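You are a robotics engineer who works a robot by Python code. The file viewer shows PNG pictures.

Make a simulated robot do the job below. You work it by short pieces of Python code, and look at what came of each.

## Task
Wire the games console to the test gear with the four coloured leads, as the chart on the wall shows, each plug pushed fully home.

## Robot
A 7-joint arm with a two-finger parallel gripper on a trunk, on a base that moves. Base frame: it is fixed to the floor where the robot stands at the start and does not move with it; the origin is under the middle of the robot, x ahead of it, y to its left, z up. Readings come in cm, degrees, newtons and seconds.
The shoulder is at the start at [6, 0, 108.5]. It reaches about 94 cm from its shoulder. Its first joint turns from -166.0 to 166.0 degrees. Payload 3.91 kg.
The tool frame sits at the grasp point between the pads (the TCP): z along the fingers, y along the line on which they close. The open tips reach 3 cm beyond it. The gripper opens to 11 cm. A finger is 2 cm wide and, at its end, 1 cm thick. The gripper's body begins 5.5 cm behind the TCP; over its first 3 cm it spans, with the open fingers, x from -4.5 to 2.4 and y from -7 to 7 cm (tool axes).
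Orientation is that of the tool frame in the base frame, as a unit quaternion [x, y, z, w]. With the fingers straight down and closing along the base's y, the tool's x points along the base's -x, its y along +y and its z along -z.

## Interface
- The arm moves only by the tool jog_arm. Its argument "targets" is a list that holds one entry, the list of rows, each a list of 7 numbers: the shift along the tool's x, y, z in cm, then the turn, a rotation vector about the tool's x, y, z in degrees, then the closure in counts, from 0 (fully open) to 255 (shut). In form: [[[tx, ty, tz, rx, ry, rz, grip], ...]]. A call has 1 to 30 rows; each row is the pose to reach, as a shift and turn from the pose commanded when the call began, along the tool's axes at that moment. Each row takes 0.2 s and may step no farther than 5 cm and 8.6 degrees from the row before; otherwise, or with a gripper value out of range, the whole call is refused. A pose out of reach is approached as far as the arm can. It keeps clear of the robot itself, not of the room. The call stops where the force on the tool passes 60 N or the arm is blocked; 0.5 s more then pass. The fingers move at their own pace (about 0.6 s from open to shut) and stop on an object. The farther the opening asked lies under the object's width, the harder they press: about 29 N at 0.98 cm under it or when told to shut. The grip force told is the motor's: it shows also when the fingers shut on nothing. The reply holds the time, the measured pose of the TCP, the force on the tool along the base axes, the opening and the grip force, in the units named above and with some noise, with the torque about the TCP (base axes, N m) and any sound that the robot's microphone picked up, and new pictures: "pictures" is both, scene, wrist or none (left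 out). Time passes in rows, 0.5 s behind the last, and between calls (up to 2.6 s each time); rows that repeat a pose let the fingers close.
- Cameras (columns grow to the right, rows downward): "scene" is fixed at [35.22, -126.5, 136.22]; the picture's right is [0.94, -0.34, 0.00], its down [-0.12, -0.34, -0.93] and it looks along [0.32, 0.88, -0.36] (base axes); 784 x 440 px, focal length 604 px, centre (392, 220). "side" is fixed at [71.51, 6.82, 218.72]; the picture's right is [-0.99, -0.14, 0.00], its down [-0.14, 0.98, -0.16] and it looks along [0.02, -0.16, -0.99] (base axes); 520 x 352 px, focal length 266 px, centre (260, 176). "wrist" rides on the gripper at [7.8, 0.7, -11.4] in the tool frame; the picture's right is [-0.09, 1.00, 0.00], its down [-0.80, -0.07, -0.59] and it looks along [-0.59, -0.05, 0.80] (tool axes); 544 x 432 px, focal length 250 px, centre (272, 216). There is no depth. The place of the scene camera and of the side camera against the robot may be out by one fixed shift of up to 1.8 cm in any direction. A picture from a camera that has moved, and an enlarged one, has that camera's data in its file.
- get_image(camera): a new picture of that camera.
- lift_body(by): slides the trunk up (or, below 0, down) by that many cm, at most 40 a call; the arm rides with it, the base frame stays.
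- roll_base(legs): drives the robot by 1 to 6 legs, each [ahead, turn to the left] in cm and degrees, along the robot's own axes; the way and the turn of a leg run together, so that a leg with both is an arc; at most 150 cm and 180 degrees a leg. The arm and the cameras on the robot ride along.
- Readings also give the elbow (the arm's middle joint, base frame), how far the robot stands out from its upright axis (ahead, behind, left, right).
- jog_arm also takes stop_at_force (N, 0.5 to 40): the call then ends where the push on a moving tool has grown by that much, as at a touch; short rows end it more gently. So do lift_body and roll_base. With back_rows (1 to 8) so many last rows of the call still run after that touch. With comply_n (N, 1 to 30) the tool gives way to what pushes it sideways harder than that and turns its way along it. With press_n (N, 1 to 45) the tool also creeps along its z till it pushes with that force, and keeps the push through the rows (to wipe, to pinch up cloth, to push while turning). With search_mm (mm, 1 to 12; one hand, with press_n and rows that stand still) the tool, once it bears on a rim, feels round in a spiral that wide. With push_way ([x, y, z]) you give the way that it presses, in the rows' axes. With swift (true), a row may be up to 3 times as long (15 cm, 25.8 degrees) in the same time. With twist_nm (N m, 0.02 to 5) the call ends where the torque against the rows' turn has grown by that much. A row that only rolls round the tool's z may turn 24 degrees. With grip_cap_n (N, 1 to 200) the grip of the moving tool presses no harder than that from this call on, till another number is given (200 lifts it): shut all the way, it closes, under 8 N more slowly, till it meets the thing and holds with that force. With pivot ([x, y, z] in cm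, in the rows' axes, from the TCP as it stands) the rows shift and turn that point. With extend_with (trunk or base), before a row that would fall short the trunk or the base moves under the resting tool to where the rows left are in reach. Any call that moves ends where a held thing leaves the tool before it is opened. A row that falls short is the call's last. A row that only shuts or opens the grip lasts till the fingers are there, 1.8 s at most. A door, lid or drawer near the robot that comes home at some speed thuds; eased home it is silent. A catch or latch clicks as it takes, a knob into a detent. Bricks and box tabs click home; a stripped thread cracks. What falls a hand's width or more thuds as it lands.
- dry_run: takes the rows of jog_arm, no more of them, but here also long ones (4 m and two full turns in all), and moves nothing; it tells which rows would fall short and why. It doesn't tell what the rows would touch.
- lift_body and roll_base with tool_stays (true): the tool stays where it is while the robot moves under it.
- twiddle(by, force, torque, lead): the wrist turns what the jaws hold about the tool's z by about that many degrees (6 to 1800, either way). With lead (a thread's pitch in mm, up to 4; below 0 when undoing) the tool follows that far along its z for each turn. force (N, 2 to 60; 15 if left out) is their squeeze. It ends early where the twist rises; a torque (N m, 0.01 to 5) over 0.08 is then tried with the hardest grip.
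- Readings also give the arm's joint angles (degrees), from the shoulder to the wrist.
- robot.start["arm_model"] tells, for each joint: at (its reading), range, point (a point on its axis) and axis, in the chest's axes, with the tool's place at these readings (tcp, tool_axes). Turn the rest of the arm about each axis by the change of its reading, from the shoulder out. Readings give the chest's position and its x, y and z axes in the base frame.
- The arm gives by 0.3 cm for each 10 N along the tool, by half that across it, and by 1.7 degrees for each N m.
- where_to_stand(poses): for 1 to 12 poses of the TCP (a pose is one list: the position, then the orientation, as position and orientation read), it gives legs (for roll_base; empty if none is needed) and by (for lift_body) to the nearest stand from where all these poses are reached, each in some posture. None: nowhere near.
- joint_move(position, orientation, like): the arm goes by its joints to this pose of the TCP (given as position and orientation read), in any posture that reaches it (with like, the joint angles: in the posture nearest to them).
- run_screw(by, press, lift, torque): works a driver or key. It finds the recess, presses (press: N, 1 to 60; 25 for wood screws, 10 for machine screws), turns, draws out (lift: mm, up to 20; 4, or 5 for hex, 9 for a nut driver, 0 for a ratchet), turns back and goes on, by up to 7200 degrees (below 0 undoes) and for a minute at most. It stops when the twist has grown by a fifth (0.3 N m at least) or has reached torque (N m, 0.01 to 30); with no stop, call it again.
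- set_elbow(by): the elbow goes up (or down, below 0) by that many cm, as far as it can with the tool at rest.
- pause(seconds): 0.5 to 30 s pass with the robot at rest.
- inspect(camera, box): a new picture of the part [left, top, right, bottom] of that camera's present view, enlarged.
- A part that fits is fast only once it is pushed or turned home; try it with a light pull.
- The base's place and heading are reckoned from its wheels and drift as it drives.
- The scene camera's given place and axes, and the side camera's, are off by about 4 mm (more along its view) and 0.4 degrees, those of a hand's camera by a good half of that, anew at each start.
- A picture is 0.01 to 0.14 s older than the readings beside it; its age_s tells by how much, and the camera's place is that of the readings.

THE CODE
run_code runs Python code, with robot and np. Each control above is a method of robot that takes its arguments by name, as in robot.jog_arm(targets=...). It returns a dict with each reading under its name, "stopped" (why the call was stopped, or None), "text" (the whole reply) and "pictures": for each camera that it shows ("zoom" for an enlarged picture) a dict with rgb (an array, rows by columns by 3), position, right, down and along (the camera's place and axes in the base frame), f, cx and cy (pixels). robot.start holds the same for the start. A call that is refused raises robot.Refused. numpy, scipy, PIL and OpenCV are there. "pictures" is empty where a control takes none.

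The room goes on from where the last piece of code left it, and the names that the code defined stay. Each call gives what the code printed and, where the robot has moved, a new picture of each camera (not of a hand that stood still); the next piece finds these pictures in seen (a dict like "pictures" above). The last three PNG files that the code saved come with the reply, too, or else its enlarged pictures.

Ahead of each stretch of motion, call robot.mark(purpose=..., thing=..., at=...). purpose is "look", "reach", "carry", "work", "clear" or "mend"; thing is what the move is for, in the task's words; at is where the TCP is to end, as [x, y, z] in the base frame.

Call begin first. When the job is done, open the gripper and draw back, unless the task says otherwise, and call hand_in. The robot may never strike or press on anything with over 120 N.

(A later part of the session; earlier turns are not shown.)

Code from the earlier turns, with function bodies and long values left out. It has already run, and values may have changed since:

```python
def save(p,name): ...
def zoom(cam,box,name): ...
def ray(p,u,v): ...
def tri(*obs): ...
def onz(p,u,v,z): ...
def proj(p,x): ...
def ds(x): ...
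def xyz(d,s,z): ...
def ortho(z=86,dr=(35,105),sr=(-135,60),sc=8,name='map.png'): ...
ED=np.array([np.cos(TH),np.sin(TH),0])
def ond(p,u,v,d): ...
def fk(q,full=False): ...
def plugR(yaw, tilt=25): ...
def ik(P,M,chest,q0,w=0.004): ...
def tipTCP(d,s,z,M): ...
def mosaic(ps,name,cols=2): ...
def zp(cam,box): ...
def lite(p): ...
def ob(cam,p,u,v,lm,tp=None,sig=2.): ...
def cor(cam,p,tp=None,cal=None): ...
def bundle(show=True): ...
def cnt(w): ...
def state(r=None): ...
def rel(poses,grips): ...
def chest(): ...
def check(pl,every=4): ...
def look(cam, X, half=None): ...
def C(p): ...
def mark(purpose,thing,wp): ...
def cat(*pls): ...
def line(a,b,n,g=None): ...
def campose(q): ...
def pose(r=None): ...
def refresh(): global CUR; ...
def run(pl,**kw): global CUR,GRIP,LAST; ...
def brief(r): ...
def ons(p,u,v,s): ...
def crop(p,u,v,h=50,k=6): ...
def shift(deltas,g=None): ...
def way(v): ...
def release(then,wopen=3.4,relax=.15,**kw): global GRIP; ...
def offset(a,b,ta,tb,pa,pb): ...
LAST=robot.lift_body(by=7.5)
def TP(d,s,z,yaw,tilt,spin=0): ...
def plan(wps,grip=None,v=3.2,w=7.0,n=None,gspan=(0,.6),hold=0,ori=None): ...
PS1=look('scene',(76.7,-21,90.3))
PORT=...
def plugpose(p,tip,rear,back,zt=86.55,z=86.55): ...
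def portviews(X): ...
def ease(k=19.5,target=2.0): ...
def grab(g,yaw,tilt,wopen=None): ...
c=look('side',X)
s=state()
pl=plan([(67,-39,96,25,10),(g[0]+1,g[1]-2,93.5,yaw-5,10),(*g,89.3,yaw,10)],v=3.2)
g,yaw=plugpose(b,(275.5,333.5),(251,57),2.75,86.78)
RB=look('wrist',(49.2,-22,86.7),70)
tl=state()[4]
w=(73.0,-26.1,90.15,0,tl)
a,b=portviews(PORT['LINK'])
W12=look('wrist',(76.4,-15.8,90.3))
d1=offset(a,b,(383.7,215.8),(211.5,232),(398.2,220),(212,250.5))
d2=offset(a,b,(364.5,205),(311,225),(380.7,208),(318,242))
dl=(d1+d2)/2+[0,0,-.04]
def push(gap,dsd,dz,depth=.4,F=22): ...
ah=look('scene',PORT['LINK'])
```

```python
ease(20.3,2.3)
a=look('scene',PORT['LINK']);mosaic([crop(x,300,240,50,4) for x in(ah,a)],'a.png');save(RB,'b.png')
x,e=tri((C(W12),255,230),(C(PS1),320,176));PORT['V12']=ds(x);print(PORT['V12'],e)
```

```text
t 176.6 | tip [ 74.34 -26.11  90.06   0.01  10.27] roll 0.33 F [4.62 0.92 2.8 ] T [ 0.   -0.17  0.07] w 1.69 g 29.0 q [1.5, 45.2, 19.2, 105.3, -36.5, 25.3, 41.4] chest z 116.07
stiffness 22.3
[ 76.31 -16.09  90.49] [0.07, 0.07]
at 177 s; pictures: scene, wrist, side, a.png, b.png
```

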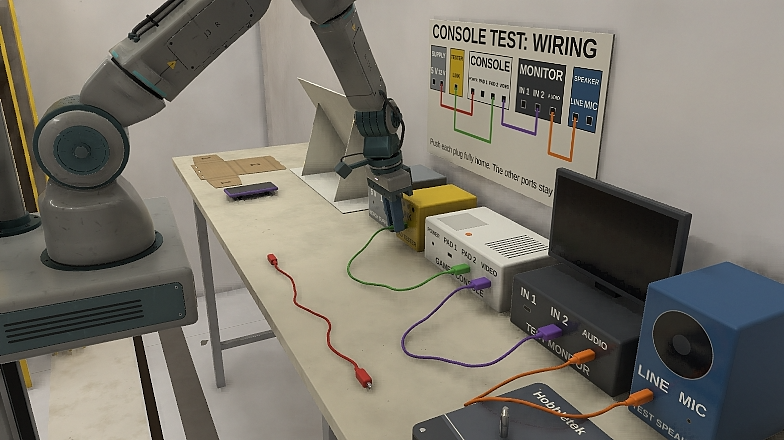

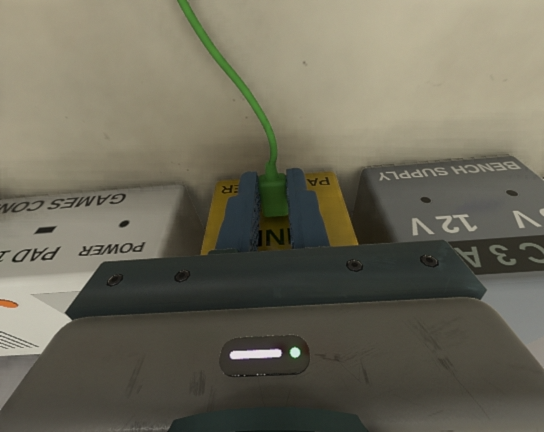

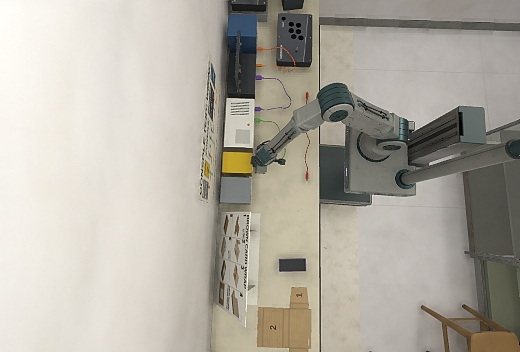

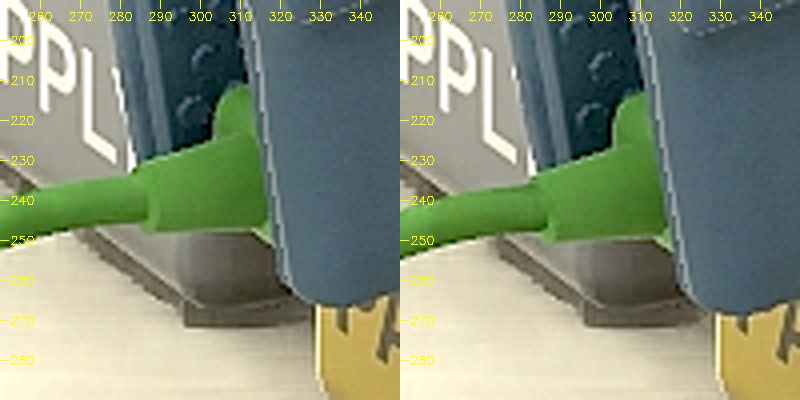

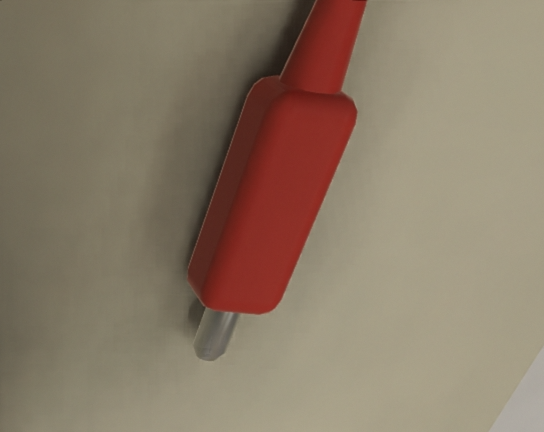

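```python
g,yaw=plugpose(RB,(208,352),(312,88),2.6,86.65,86.65)
s=state();mark('clear','green lead',s+[-1,0,4,0,0])
release([s+[-1,0,4,0,0]],wopen=3.2,relax=.22,v=2)
mark('reach','red lead',(*g,86.3,yaw,10))
pl=plan([(66,-25,96,25,10),(g[0]+2,g[1]-.5,93.5,yaw-5,10),(*g,89.3,yaw,10)],v=3.2);t=robot.dry_run(targets=[rel(*pl)])['text'];print(t);assert t.startswith('every');run(pl)
b=look('wrist',(g[0],g[1]+.5,86.6),55);save(b,'a.png');a=look('scene',PORT['LINK']);save(a,'b.png')
```

```text
tip [ 49.34 -19.87  86.65] rear [ 49.32 -23.6   86.65] len 3.73 grip at [ 49.33 -22.47] yaw 89.7
t 178.4 | tip [ 73.04 -26.12  93.91  -0.02   9.61] roll 0.03 F [0.72 0.13 0.4 ] T [ 0.03  0.03 -0.03] w 3.2 g 0.1 q [3.6, 40.2, 22.1, 107.3, -33.6, 29.2, 39.1] chest z 116.07
every row is in reach
t 182.0 | tip [ 49.41 -22.11  89.26  89.23  10.  ] roll -0.14 F [0.29 0.87 0.7 ] T [ 0.02 -0.    0.  ] w 3.2 g 0.2 q [5.6, 34.5, 28.1, 143.3, -67.5, 6.4, -6.4] chest z 116.1
at 182 s; pictures: scene, wrist, side, a.png, b.png
```

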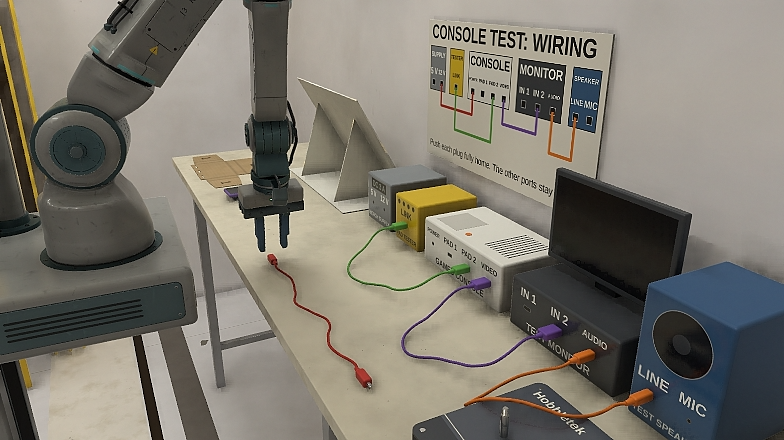

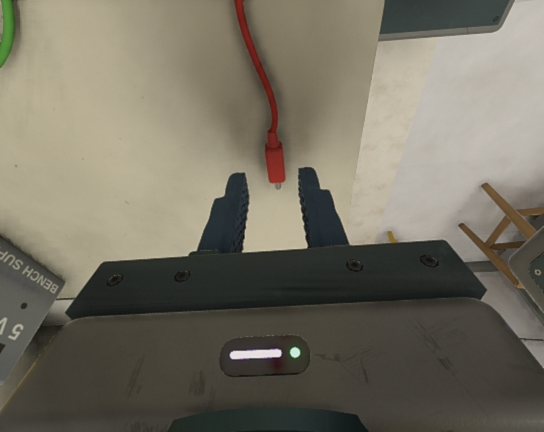

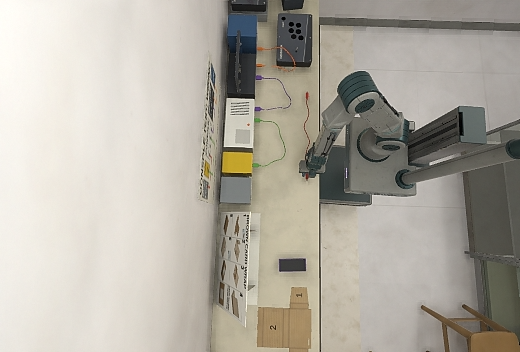

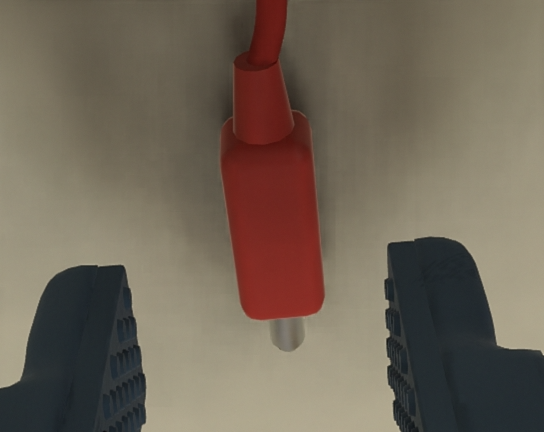

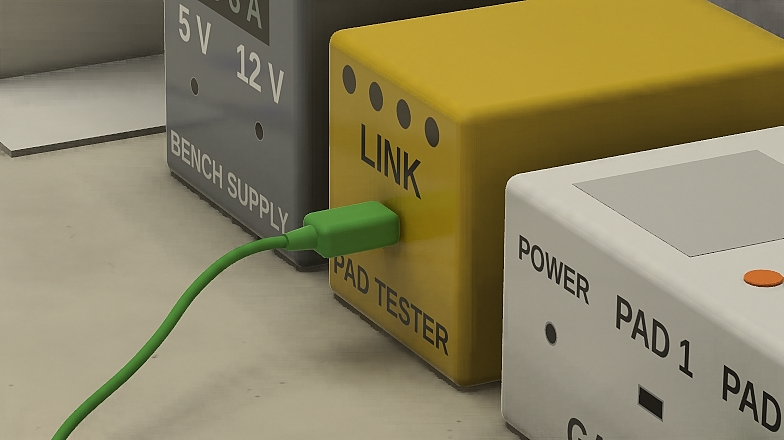

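```python
g,yaw=plugpose(b,(288,335),(256,61),2.5,86.65,86.65)
for tl in(10,6):
    check(plan([(*g,86.2,yaw,tl)],v=1),2)
```

```text
tip [ 49.27 -19.77  86.65] rear [ 49.31 -24.42  86.65] len 4.65 grip at [ 49.29 -22.27] yaw 90.5
0 [ 49.4  -22.12  89.05] [  3.  34.  26. 144. -68.   5.  -5.] 0.0
2 [ 49.35 -22.19  87.73] [ -6.  34.  16. 144. -69.  -0.  -4.] 0.0
4 [ 49.3  -22.26  86.42] [-14.  36.   8. 143. -66.  -6.  -7.] 0.0
5 [ 49.29 -22.27  86.2 ] [-15.  37.   6. 143. -65.  -6.  -8.] 0.0
6 rows; every row is in reach
0 [ 49.4  -22.12  89.04] [  3.  34.  27. 144. -68.   6.  -5.] 0.0
2 [ 49.35 -22.19  87.73] [ -6.  35.  17. 143. -70.   2.  -2.] 0.0
4 [ 49.3  -22.26  86.42] [-16.  36.   8. 143. -69.  -1.  -1.] 0.0
5 [ 49.29 -22.27  86.2 ] [-17.  36.   7. 142. -69.  -2.  -2.] 0.0
6 rows; every row is in reach
at 182 s; pictures: scene, wrist, side
```

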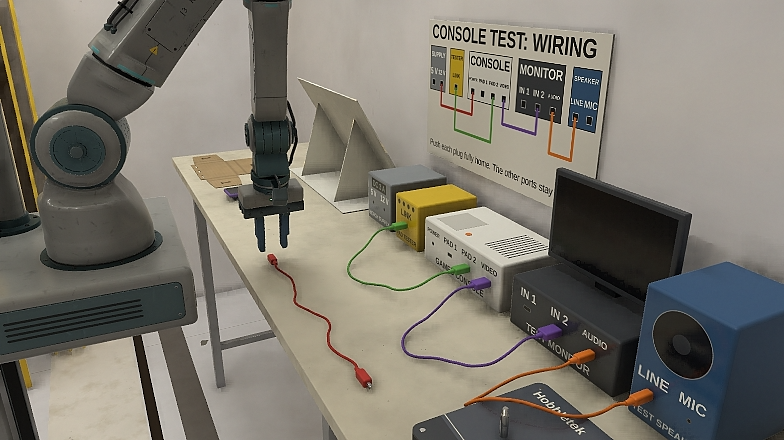

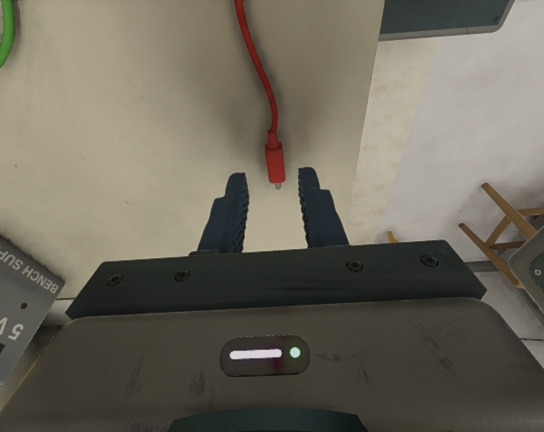

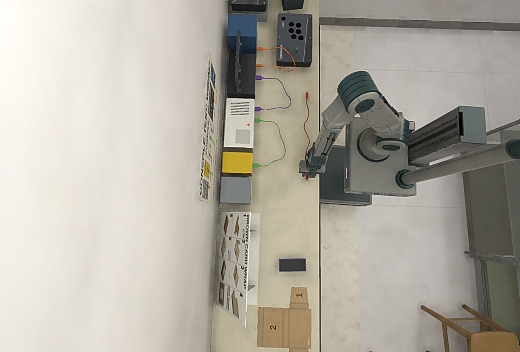

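```python
run(plan([(g[0],g[1]-.1,86.38,yaw,10)],v=.45),stop_at_force=5)
assert state()[2]<86.65
run(shift([(0,0,0)],255))
b=look('wrist',state()[:3],60);save(b,'a.png')
tl=state()[4];w=(76.3-2.6-1.0,-16.1,90.15,0,tl)
pl=plan([(52.5,-21,90.5,82,tl),(62,-17.5,91,48,tl),(69.5,-16.1,90.4,10,tl),w],v=3.0);check(pl,2)
```

```text
t 185.1 | tip [ 49.18 -22.64  86.31  90.86   9.99] roll -0.32 F [0.22 0.18 0.4 ] T [-0.02  0.   -0.01] w 3.2 g 0.1 q [-13.5, 36.8, 6.6, 142.7, -68.3, -6.0, -6.0] chest z 116.14
t 185.6 | tip [ 49.2  -22.66  86.34  90.86   9.98] roll -0.36 F [ 0.19 -0.12 -0.2 ] T [-0.01 -0.03 -0.01] w 1.19 g 28.4 q [-13.2, 36.7, 6.8, 142.7, -68.2, -5.9, -6.1] chest z 116.12
    mean force: [0.32, 0.41, 0.34]
0 [ 49.61 -22.44  87.03] [ -9.  35.  12. 143. -69.  -3.  -4.] 0.0
2 [ 52.55 -20.98  90.51] [  9.  34.  34. 139. -56.  12. -10.] 0.0
4 [ 56.75 -19.24  90.86] [  6.  36.  33. 133. -50.  14.  -2.] 0.0
6 [ 60.43 -17.93  90.99] [  1.  37.  29. 127. -45.  16.   8.] 0.0
8 [ 63.52 -17.11  90.97] [ -4.  38.  24. 122. -41.  17.  18.] 0.0
10 [ 65.97 -16.46  90.76] [ -9.  39.  19. 117. -37.  19.  28.] 0.0
12 [ 68.67 -16.12  90.47] [-14.  41.  15. 112. -33.  21.  38.] 0.0
14 [ 72.04 -16.1   90.2 ] [-15.  44.  12. 105. -29.  25.  45.] 0.0
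15 [ 72.7  -16.1   90.15] [-16.  45.  12. 103. -28.  26.  46.] 0.0
16 rows; every row is in reach
at 186 s; pictures: scene, wrist, side, a.png
```

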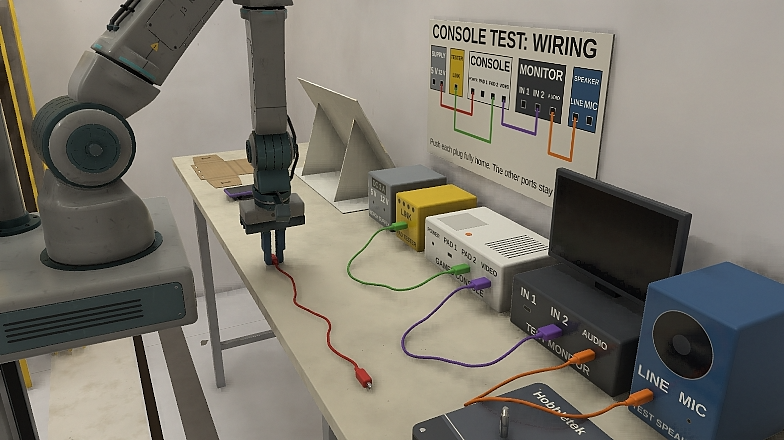

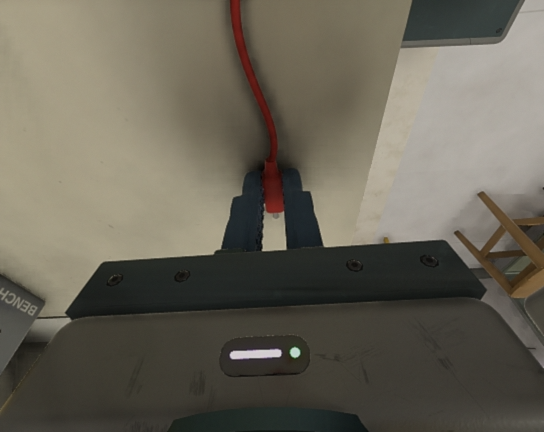

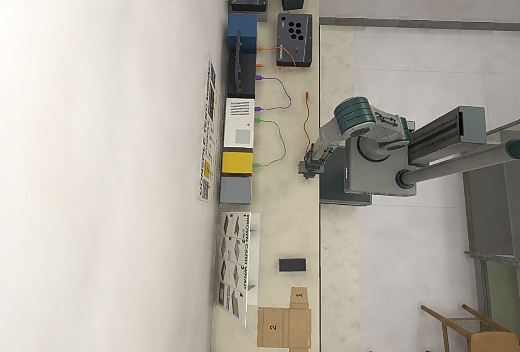

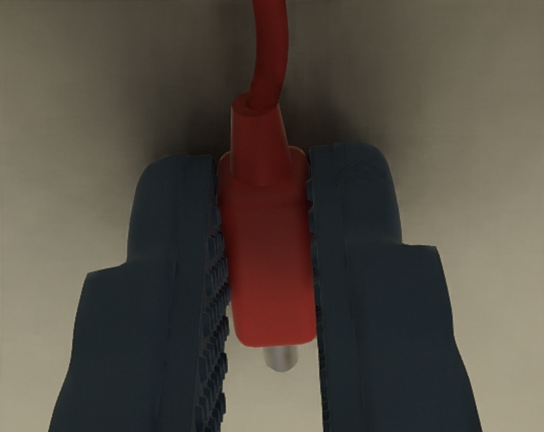

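```python
t=ds(onz(C(b),281,356,86.65));print(t-state()[:3])
w=(72.6,-16.1,90.15,0,tl)
mark('carry','red lead',w)
run(plan([(53,-21,89.5,82,tl),(62,-17.5,90.8,48,tl),(69.5,-16.1,90.4,10,tl),w],v=2.6))
a,b=portviews(PORT['V12'])
```

```text
[0.05 2.55 0.31]
t 189.3 | tip [ 72.77 -16.19  89.98  -0.04   9.78] roll -0.05 F [ 0.26  0.58 -0.2 ] T [-0.   -0.02  0.01] w 1.19 g 28.9 q [-12.3, 46.3, 16.2, 101.7, -33.6, 28.1, 49.8] chest z 116.09
at 189 s; pictures: scene, wrist, side, a.png, b.png, c.png
```

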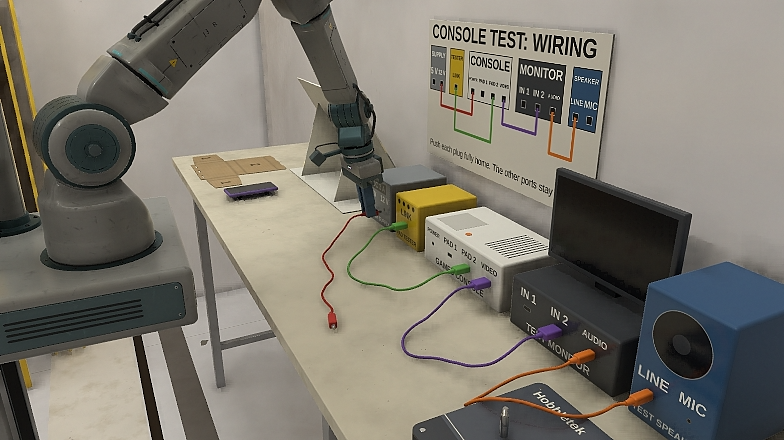

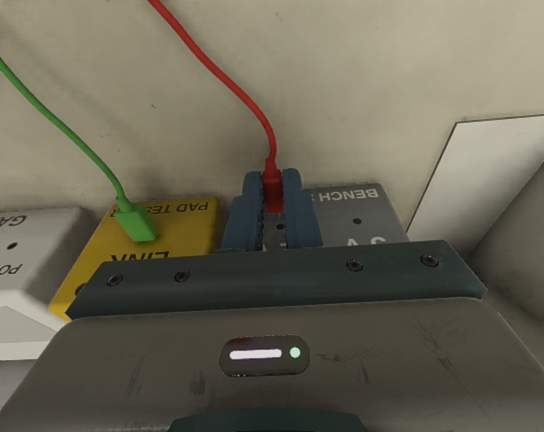

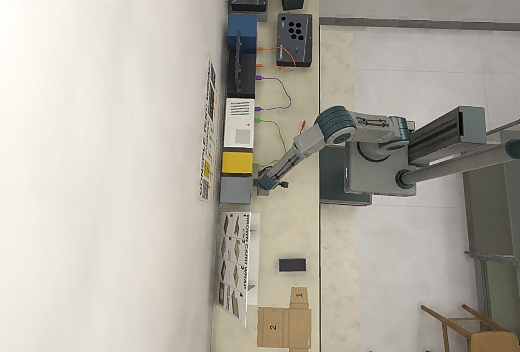

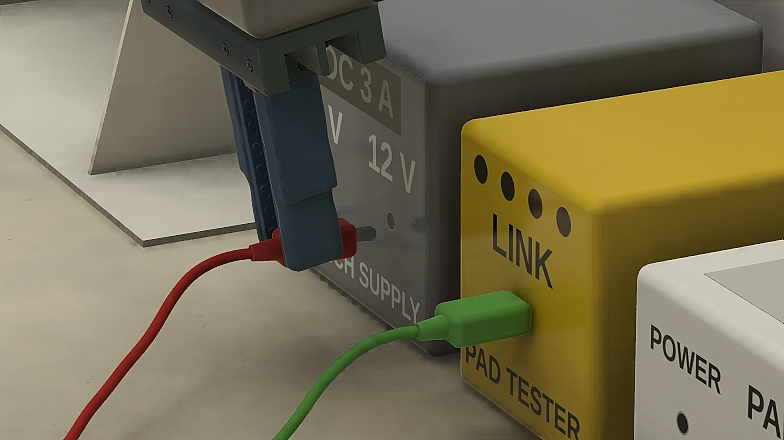

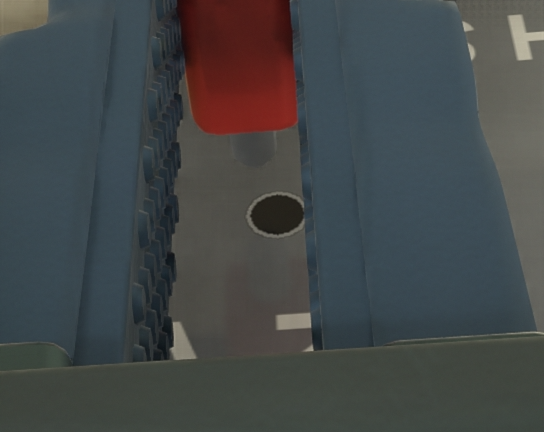

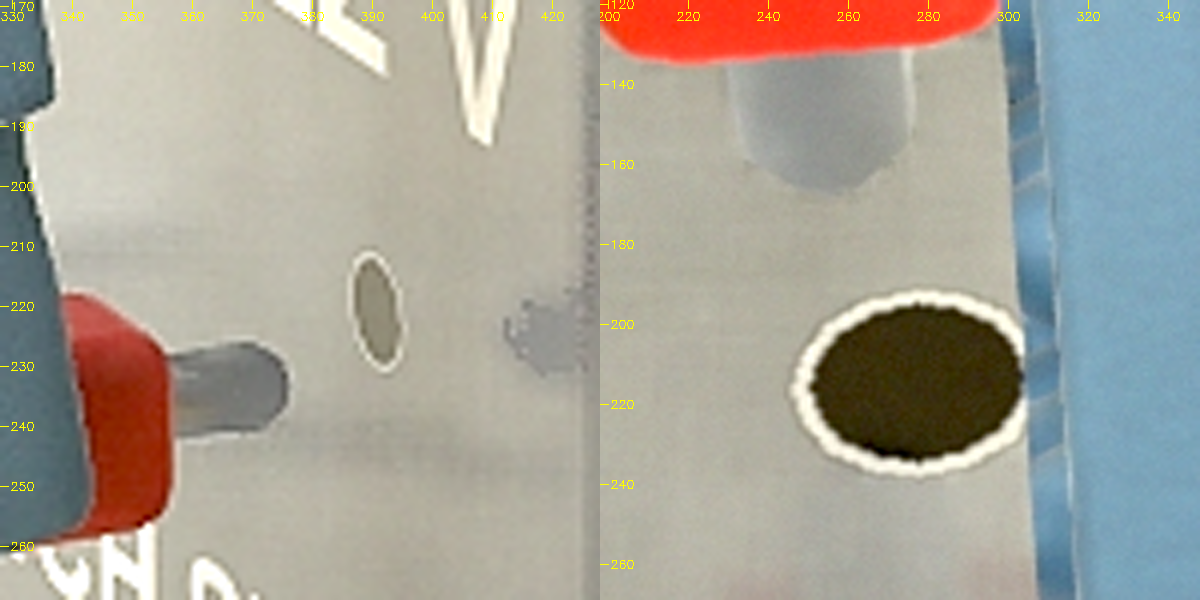

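```python
dl=offset(a,b,(370.3,233.5),(255,148.5),(390.7,221),(277.5,214.5))
assert abs(dl[1])<.4 and abs(dl[2])<.4
mark('work','red lead, plug into the supply 12 V port',state()+[1.8,.2,.2,0,0])
push(dl[0]-.15,dl[1],dl[2])
ah=look('scene',PORT['V12']);save(ah,'a.png')
```

```text
tip [ 75.37 -16.24  90.18] [0.06, 0.06] port [ 76.28 -16.04  90.45] [0.05, 0.05] offset [0.92 0.2  0.27]
t 191.3 | tip [ 73.76 -15.84  90.16   0.02   9.61] roll -0.1 F [-5.32 -0.85  0.3 ] T [-0.01  0.12 -0.02] w 1.19 g 28.8 q [-11.7, 47.3, 17.1, 99.1, -32.9, 29.9, 48.3] chest z 116.17
t 192.9 | tip [ 74.34 -15.86  90.27   0.04   8.79] roll -0.35 F [-21.05  -1.31   3.5 ] T [-0.07  0.3  -0.08] w 1.19 g 29.7 q [-10.9, 48.5, 17.9, 96.6, -32.1, 32.2, 46.7] chest z 116.08
    mean force: [-11.79, -1.96, 1.5] | heard: snap
at 193 s; pictures: scene, wrist, side, a.png
```

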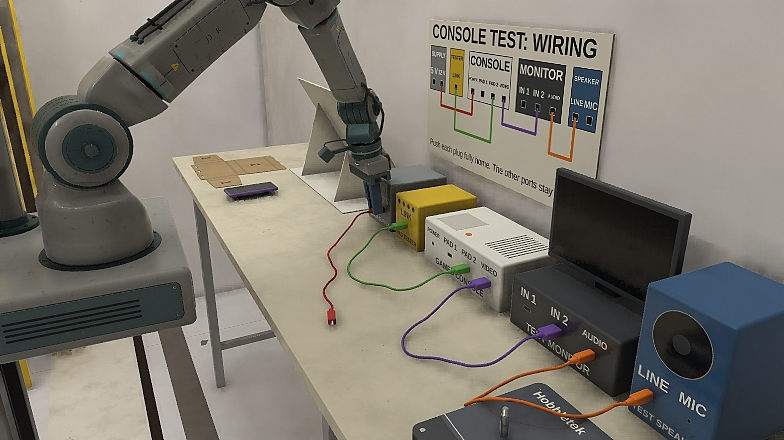

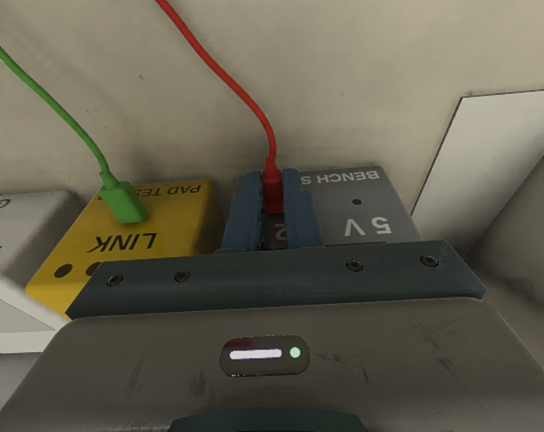

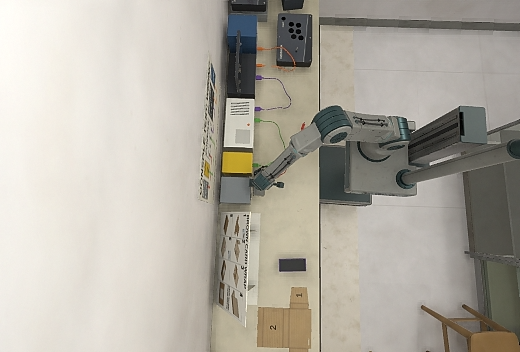

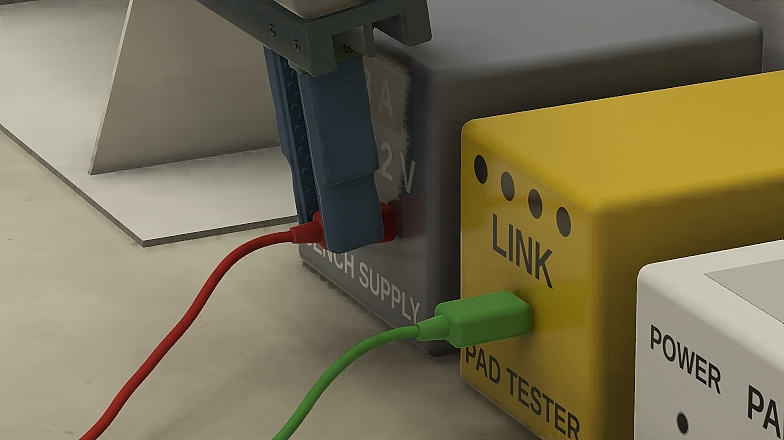

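```python
ease(21.5,2.2)
a=look('scene',PORT['V12']);mosaic([crop(x,350,225,70,4) for x in(ah,a)],'a.png')
X=ds(onz(cor('scene',seen['scene']),331,317,86.9));print(X)
c=look('side',X);d=look('scene',X);save(c,'b.png');save(d,'c.png')
```

```text
t 193.8 | tip [ 74.52 -15.98  90.19   0.1    9.96] roll 0.16 F [1.59 1.74 0.1 ] T [ 0.07 -0.04  0.04] w 1.19 g 29.2 q [-11.6, 47.6, 17.0, 98.3, -32.7, 30.0, 47.8] chest z 116.21
stiffness 20.9
[ 51.06 -48.68  86.9 ]
at 194 s; pictures: scene, wrist, side, a.png, b.png, c.png
```

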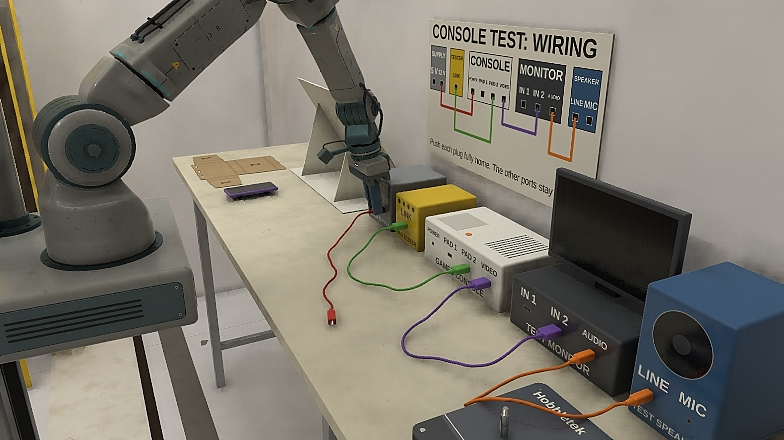

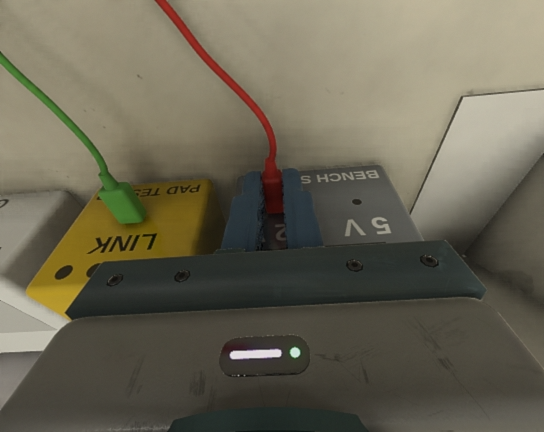

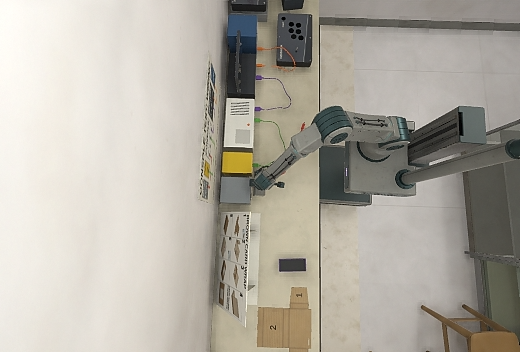

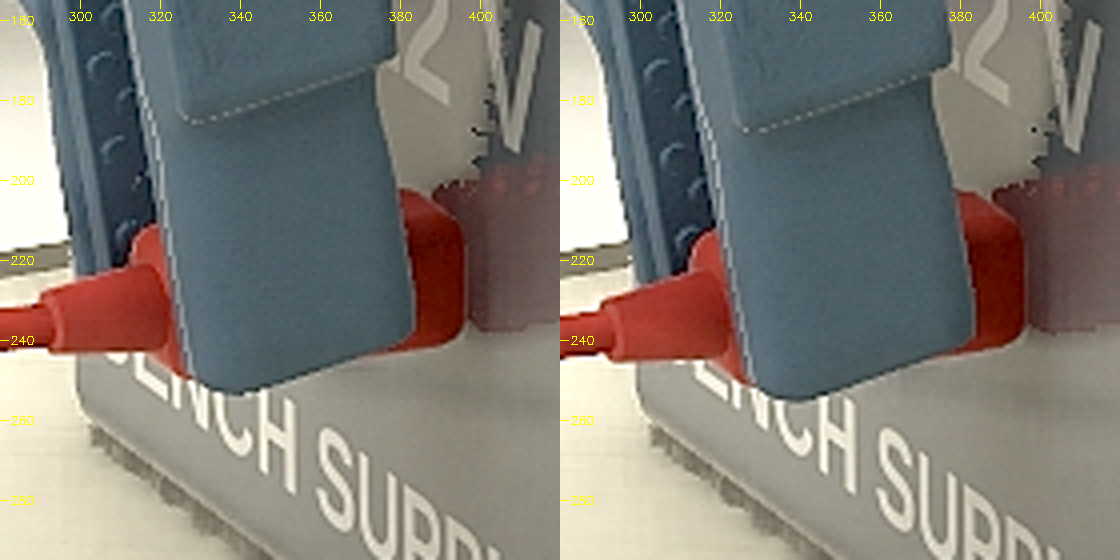

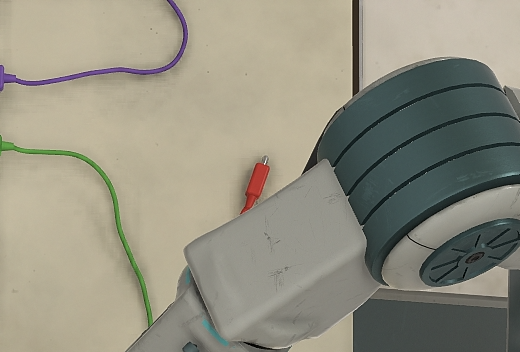

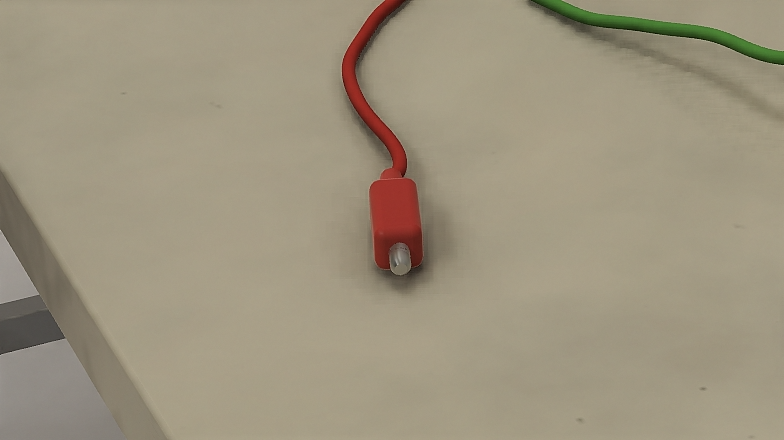

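```python
g,yaw=plugpose(c,(266,158),(248,207),2.65,86.65,86.65);plugpose(d,(401,266),(392,176),2.65,86.65,86.65)
s=state();mark('clear','red lead',s+[-1,0,4,0,0])
release([s+[-1,0,4,0,0]],wopen=3.2,relax=.1,v=2)
mark('reach','red lead, other plug',(*g,86.3,yaw,10))
pl=plan([(67,-25,96,-30,10),(g[0]+1.5,g[1]+2,93.5,yaw+6,10),(*g,89.3,yaw,10)],v=3.2);t=robot.dry_run(targets=[rel(*pl)])['text'];print(t);assert t.startswith('every');run(pl)
b=look('wrist',(g[0],g[1]-.5,86.6),55);save(b,'a.png');a=look('scene',PORT['V12']);save(a,'b.png')
```

```text
tip [ 50.68 -50.23  86.65] rear [ 52.17 -45.77  86.65] len 4.7 grip at [ 51.52 -47.72] yaw -108.5
tip [ 50.56 -50.62  86.65] rear [ 52.07 -46.04  86.65] len 4.82 grip at [ 51.39 -48.1 ] yaw -108.2
t 195.5 | tip [ 73.36 -16.09  94.32   0.14   9.82] roll -0.39 F [ 0.21 -0.83 -0.2 ] T [0.   0.02 0.02] w 3.22 g 0.2 q [-10.7, 42.4, 18.6, 100.5, -30.8, 33.3, 46.5] chest z 116.09
every row is in reach
t 199.5 | tip [  51.35  -47.49   89.28 -108.92    9.87] roll -0.37 F [ 0.54 -0.56  0.2 ] T [-0.01  0.   -0.01] w 3.22 g 0.1 q [-1.8, 33.2, -15.0, 138.2, -8.4, 11.0, 104.0] chest z 116.14
at 200 s; pictures: scene, wrist, side, a.png, b.png
```

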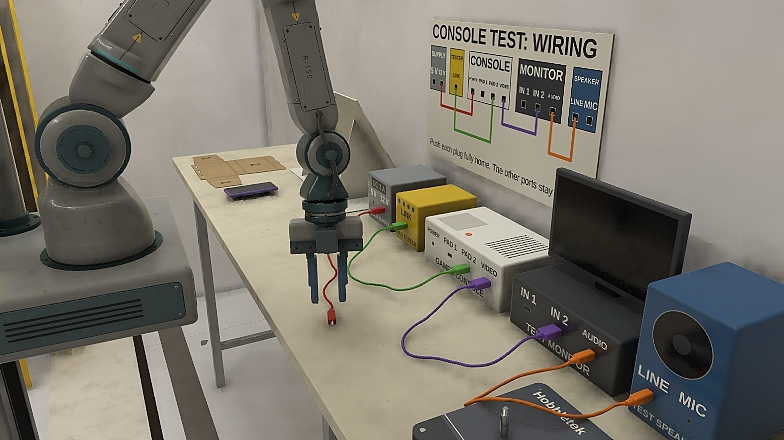

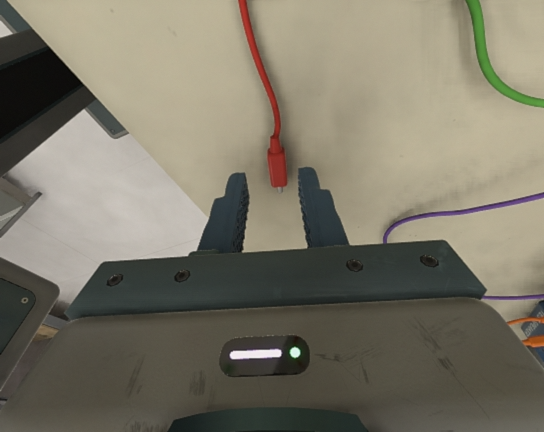

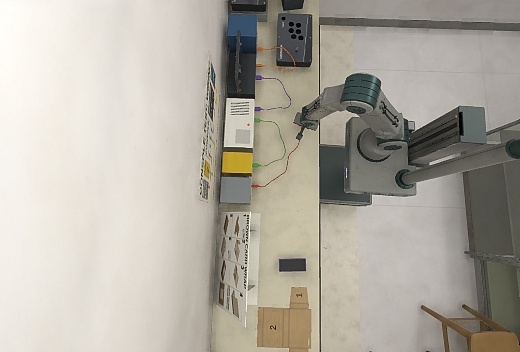

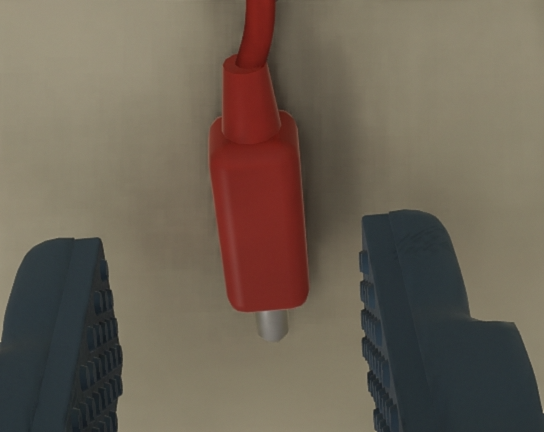

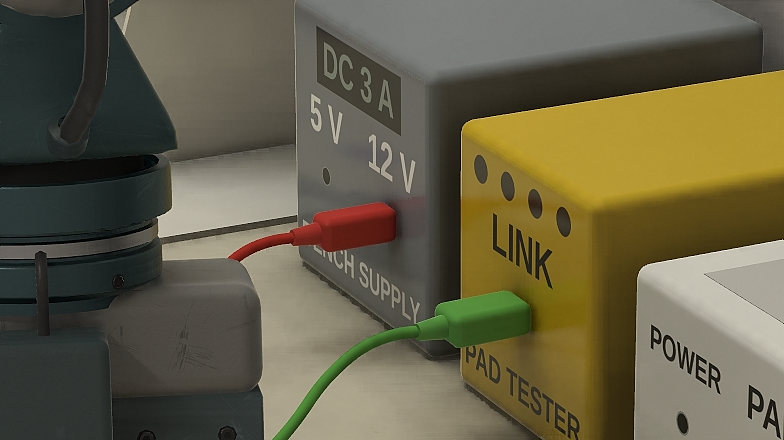

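```python
g,yaw=plugpose(b,(273,326),(245,63),2.5,86.65,86.65)
assert abs(yaw+108)<5
run(plan([(*g,86.4,yaw,10)],v=.5),stop_at_force=5)
assert state()[2]<86.7
run(shift([(0,0,0)],255))
tl=state()[4];assert 1.1<LAST['gripper_width']<1.3
w=(72.8,-37.05,90.15,0,tl)
mark('carry','red lead, other plug',w)
pl=plan([(54,-45.5,92,-98,tl),(63,-41,94.5,-55,tl),(70,-37.5,91.5,-10,tl),w],v=2.8);t=robot.dry_run(targets=[rel(*pl)])['text'];print(t);assert t.startswith('every');run(pl)
a,b=portviews(PORT['POWER'])
```

```text
tip [ 50.73 -50.18  86.65] rear [ 52.16 -45.76  86.65] len 4.65 grip at [ 51.5 -47.8] yaw -107.9
t 201.5 | tip [  51.37  -47.82   86.45 -107.89    9.83] roll 0.05 F [ 0.18 -0.22 -0.1 ] T [ 0.02 -0.    0.01] w 3.22 g 0.0 q [-0.9, 38.5, -14.5, 137.4, -8.2, 6.0, 103.3] chest z 116.14
t 202.1 | tip [  51.47  -47.92   86.33 -107.77    9.83] roll 0.19 F [-0.31 -0.07  0.4 ] T [-0.02  0.01 -0.03] w 1.19 g 29.2 q [-0.8, 38.6, -14.5, 137.3, -8.2, 5.8, 103.3] chest z 116.14
    mean force: [-0.41, 0.26, -0.11]
every row is in reach
t 206.4 | tip [ 72.88 -36.86  90.14  -0.08  10.02] roll -0.36 F [-0.21  0.83  1.  ] T [-0.03  0.02 -0.03] w 1.19 g 28.8 q [15.1, 43.5, 20.5, 109.8, -37.7, 22.7, 31.0] chest z 116.16
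at 206 s; pictures: scene, wrist, side, a.png, b.png, c.png
```

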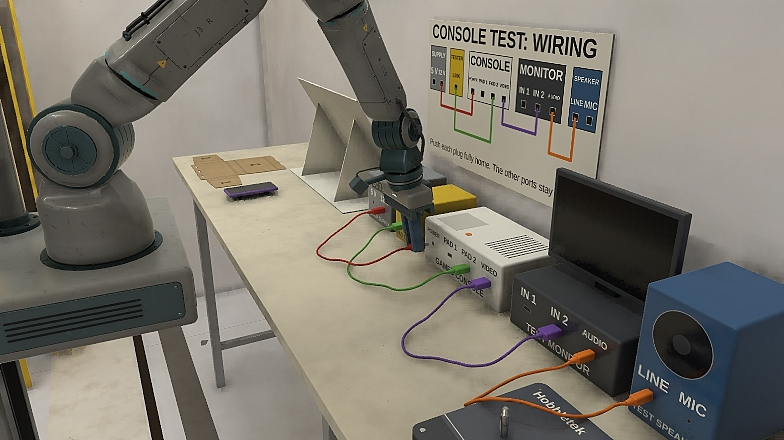

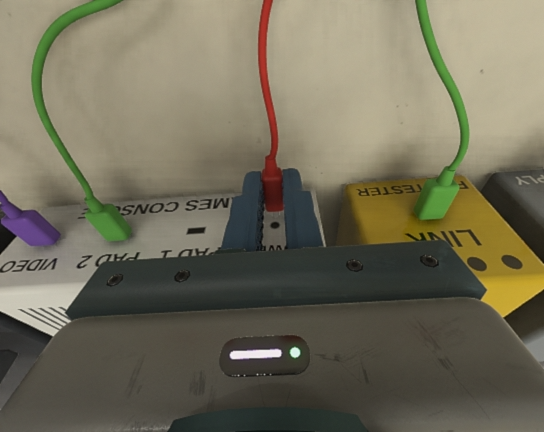

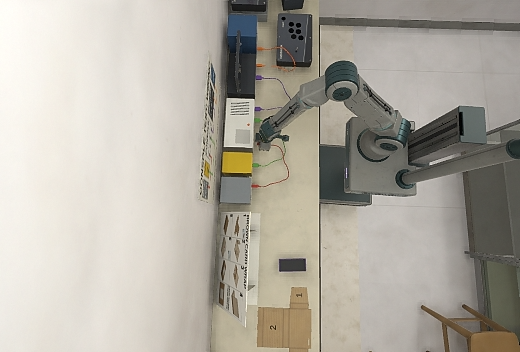

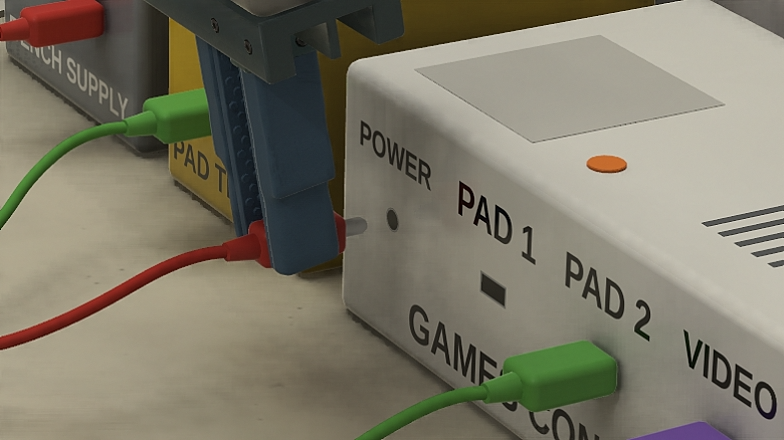

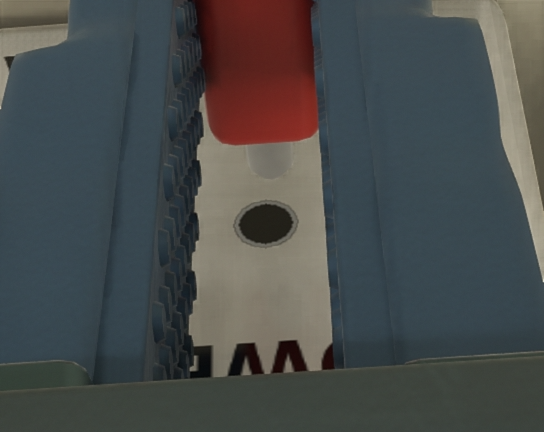

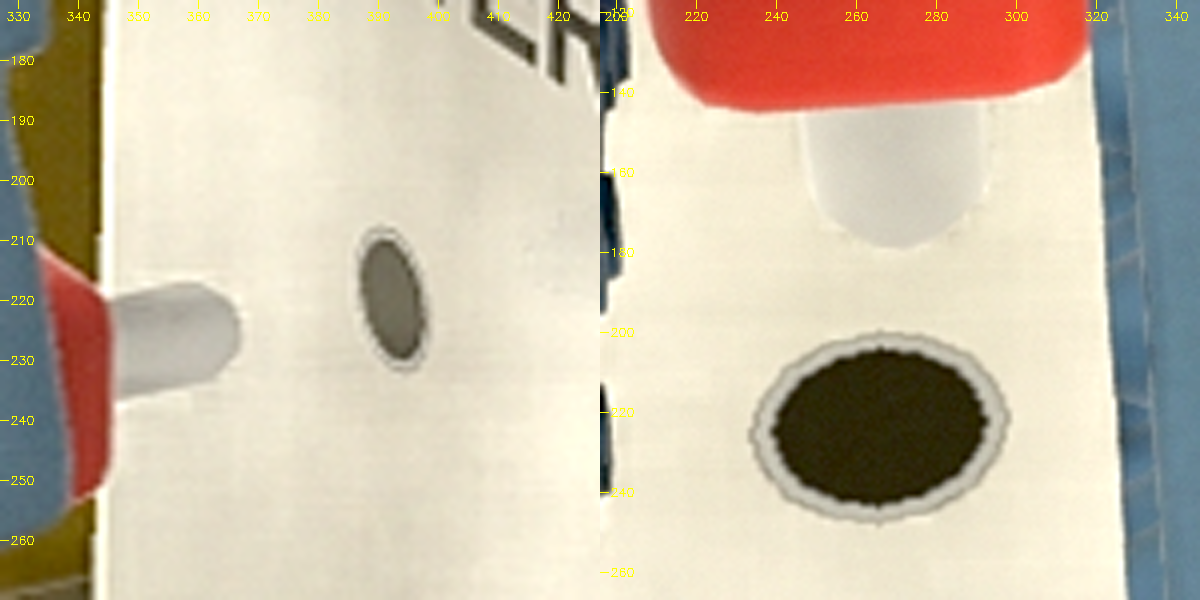

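```python
dl=offset(a,b,(360.3,225.3),(270.5,160.5),(392.3,219.8),(266,223.5))
assert abs(dl[1])<.4 and abs(dl[2])<.4
mark('work','red lead, plug into the console POWER port',state()+[1.9,0,0,0,0])
push(dl[0]-.15,dl[1],dl[2])
ah=look('scene',PORT['POWER']);save(ah,'a.png')
```

```text
tip [ 75.39 -36.96  90.34] [0.06, 0.06] port [ 76.46 -37.11  90.37] [0.06, 0.06] offset [ 1.07 -0.14  0.03]
t 208.3 | tip [ 74.01 -36.96  90.07  -0.11   9.92] roll -0.26 F [-3.11  0.03  1.3 ] T [ 0.01  0.01 -0.01] w 1.19 g 28.8 q [15.6, 44.7, 21.3, 107.3, -37.0, 24.5, 29.7] chest z 116.16
t 210.0 | tip [ 74.79 -37.11  90.25  -0.01   8.97] roll -0.21 F [-20.47   3.26   4.8 ] T [0.   0.31 0.07] w 1.19 g 28.8 q [16.2, 46.2, 22.5, 104.5, -36.0, 27.3, 27.9] chest z 116.18
    mean force: [-12.5, -0.24, 2.67] | heard: snap
at 210 s; pictures: scene, wrist, side, a.png
```

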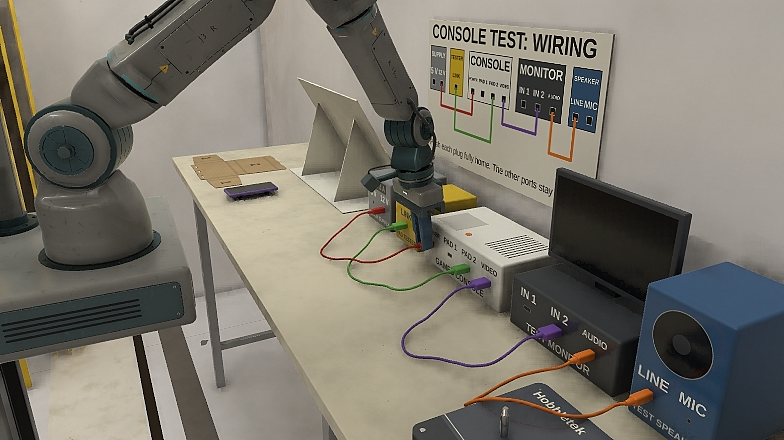

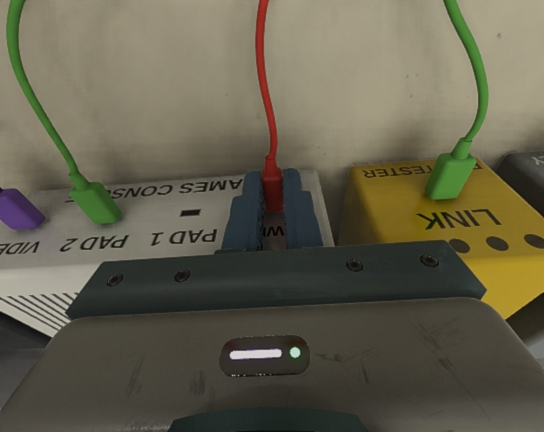

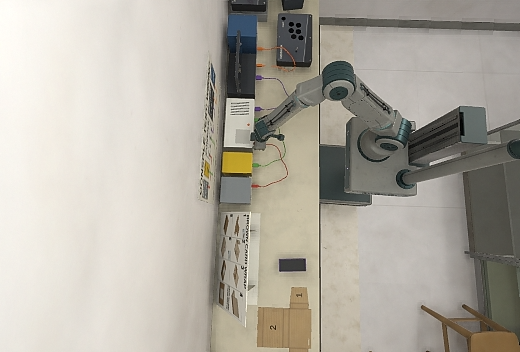

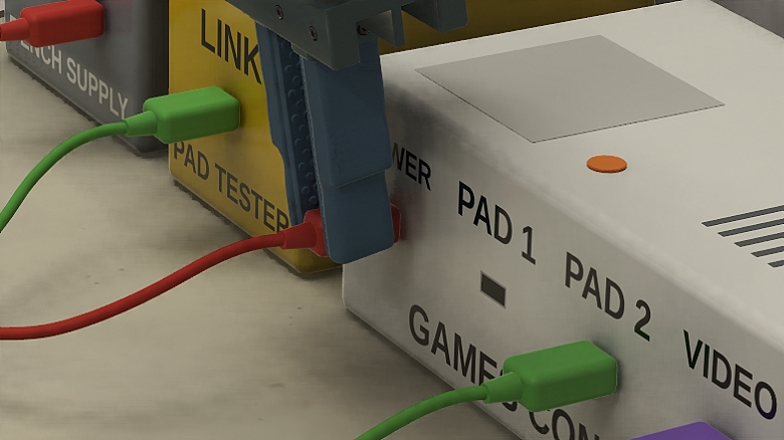

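```python
ease(21.2,2.3)
a=look('scene',PORT['POWER']);mosaic([crop(x,350,225,70,4) for x in(ah,a)],'a.png')
assert ds(LAST['wrist_force'])[0]<5
s=state();mark('clear','red lead',s+[-1,0,4,0,0])
release([s+[-1,0,4,0,0]],wopen=3.4,relax=.12,v=2)
mark('reach','standing card, to put it back',(78.9,17.9,107.25,0,30,90))
pl=plan([(67,-24,106,0,17,25),(68.5,7,117,0,28,78),(74.7,17.9,114.5,0,30,90)],v=3.6,grip=cnt(3.9));t=robot.dry_run(targets=[rel(*pl)])['text'];print(t);assert t.startswith('every');run(pl)
REF={n:look('scene',X) for n,X in dict(left=(74,-25,90.3),mid=(74,-48,90.3),right=(74,-78,90.3),spk=(75.5,-88,90.8)).items()}
REFT={n:look('side',X) for n,X in dict(left=(66,-27,88),mid=(66,-55,88)).items()}
mosaic(list(REF.values()),'b.png');mosaic(list(REFT.values()),'c.png')
```

```text
t 210.7 | tip [ 74.74 -37.1   90.1   -0.05  10.06] roll -0.08 F [0.11 0.09 1.9 ] T [-0.01 -0.08  0.02] w 1.19 g 29.4 q [15.9, 45.4, 21.6, 106.0, -36.5, 25.0, 28.8] chest z 116.11
stiffness 19.2
t 212.4 | tip [ 73.47 -37.08  94.1   -0.09   9.82] roll 0.14 F [0.93 0.2  0.  ] T [-0.03 -0.03  0.  ] w 3.39 g 0.2 q [18.6, 40.1, 24.8, 108.5, -33.5, 28.2, 26.4] chest z 116.11
every row is in reach
t 217.1 | tip [ 74.7   17.98 114.15 -89.44   0.45] roll 29.76 F [ 0.33  0.27 -1.1 ] T [-0.02  0.   -0.03] w 3.68 g 0.1 q [-50.2, 55.0, 10.5, 42.4, -34.8, 67.3, 151.5] chest z 116.11
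at 217 s; pictures: scene, wrist, side, a.png, b.png, c.png
```

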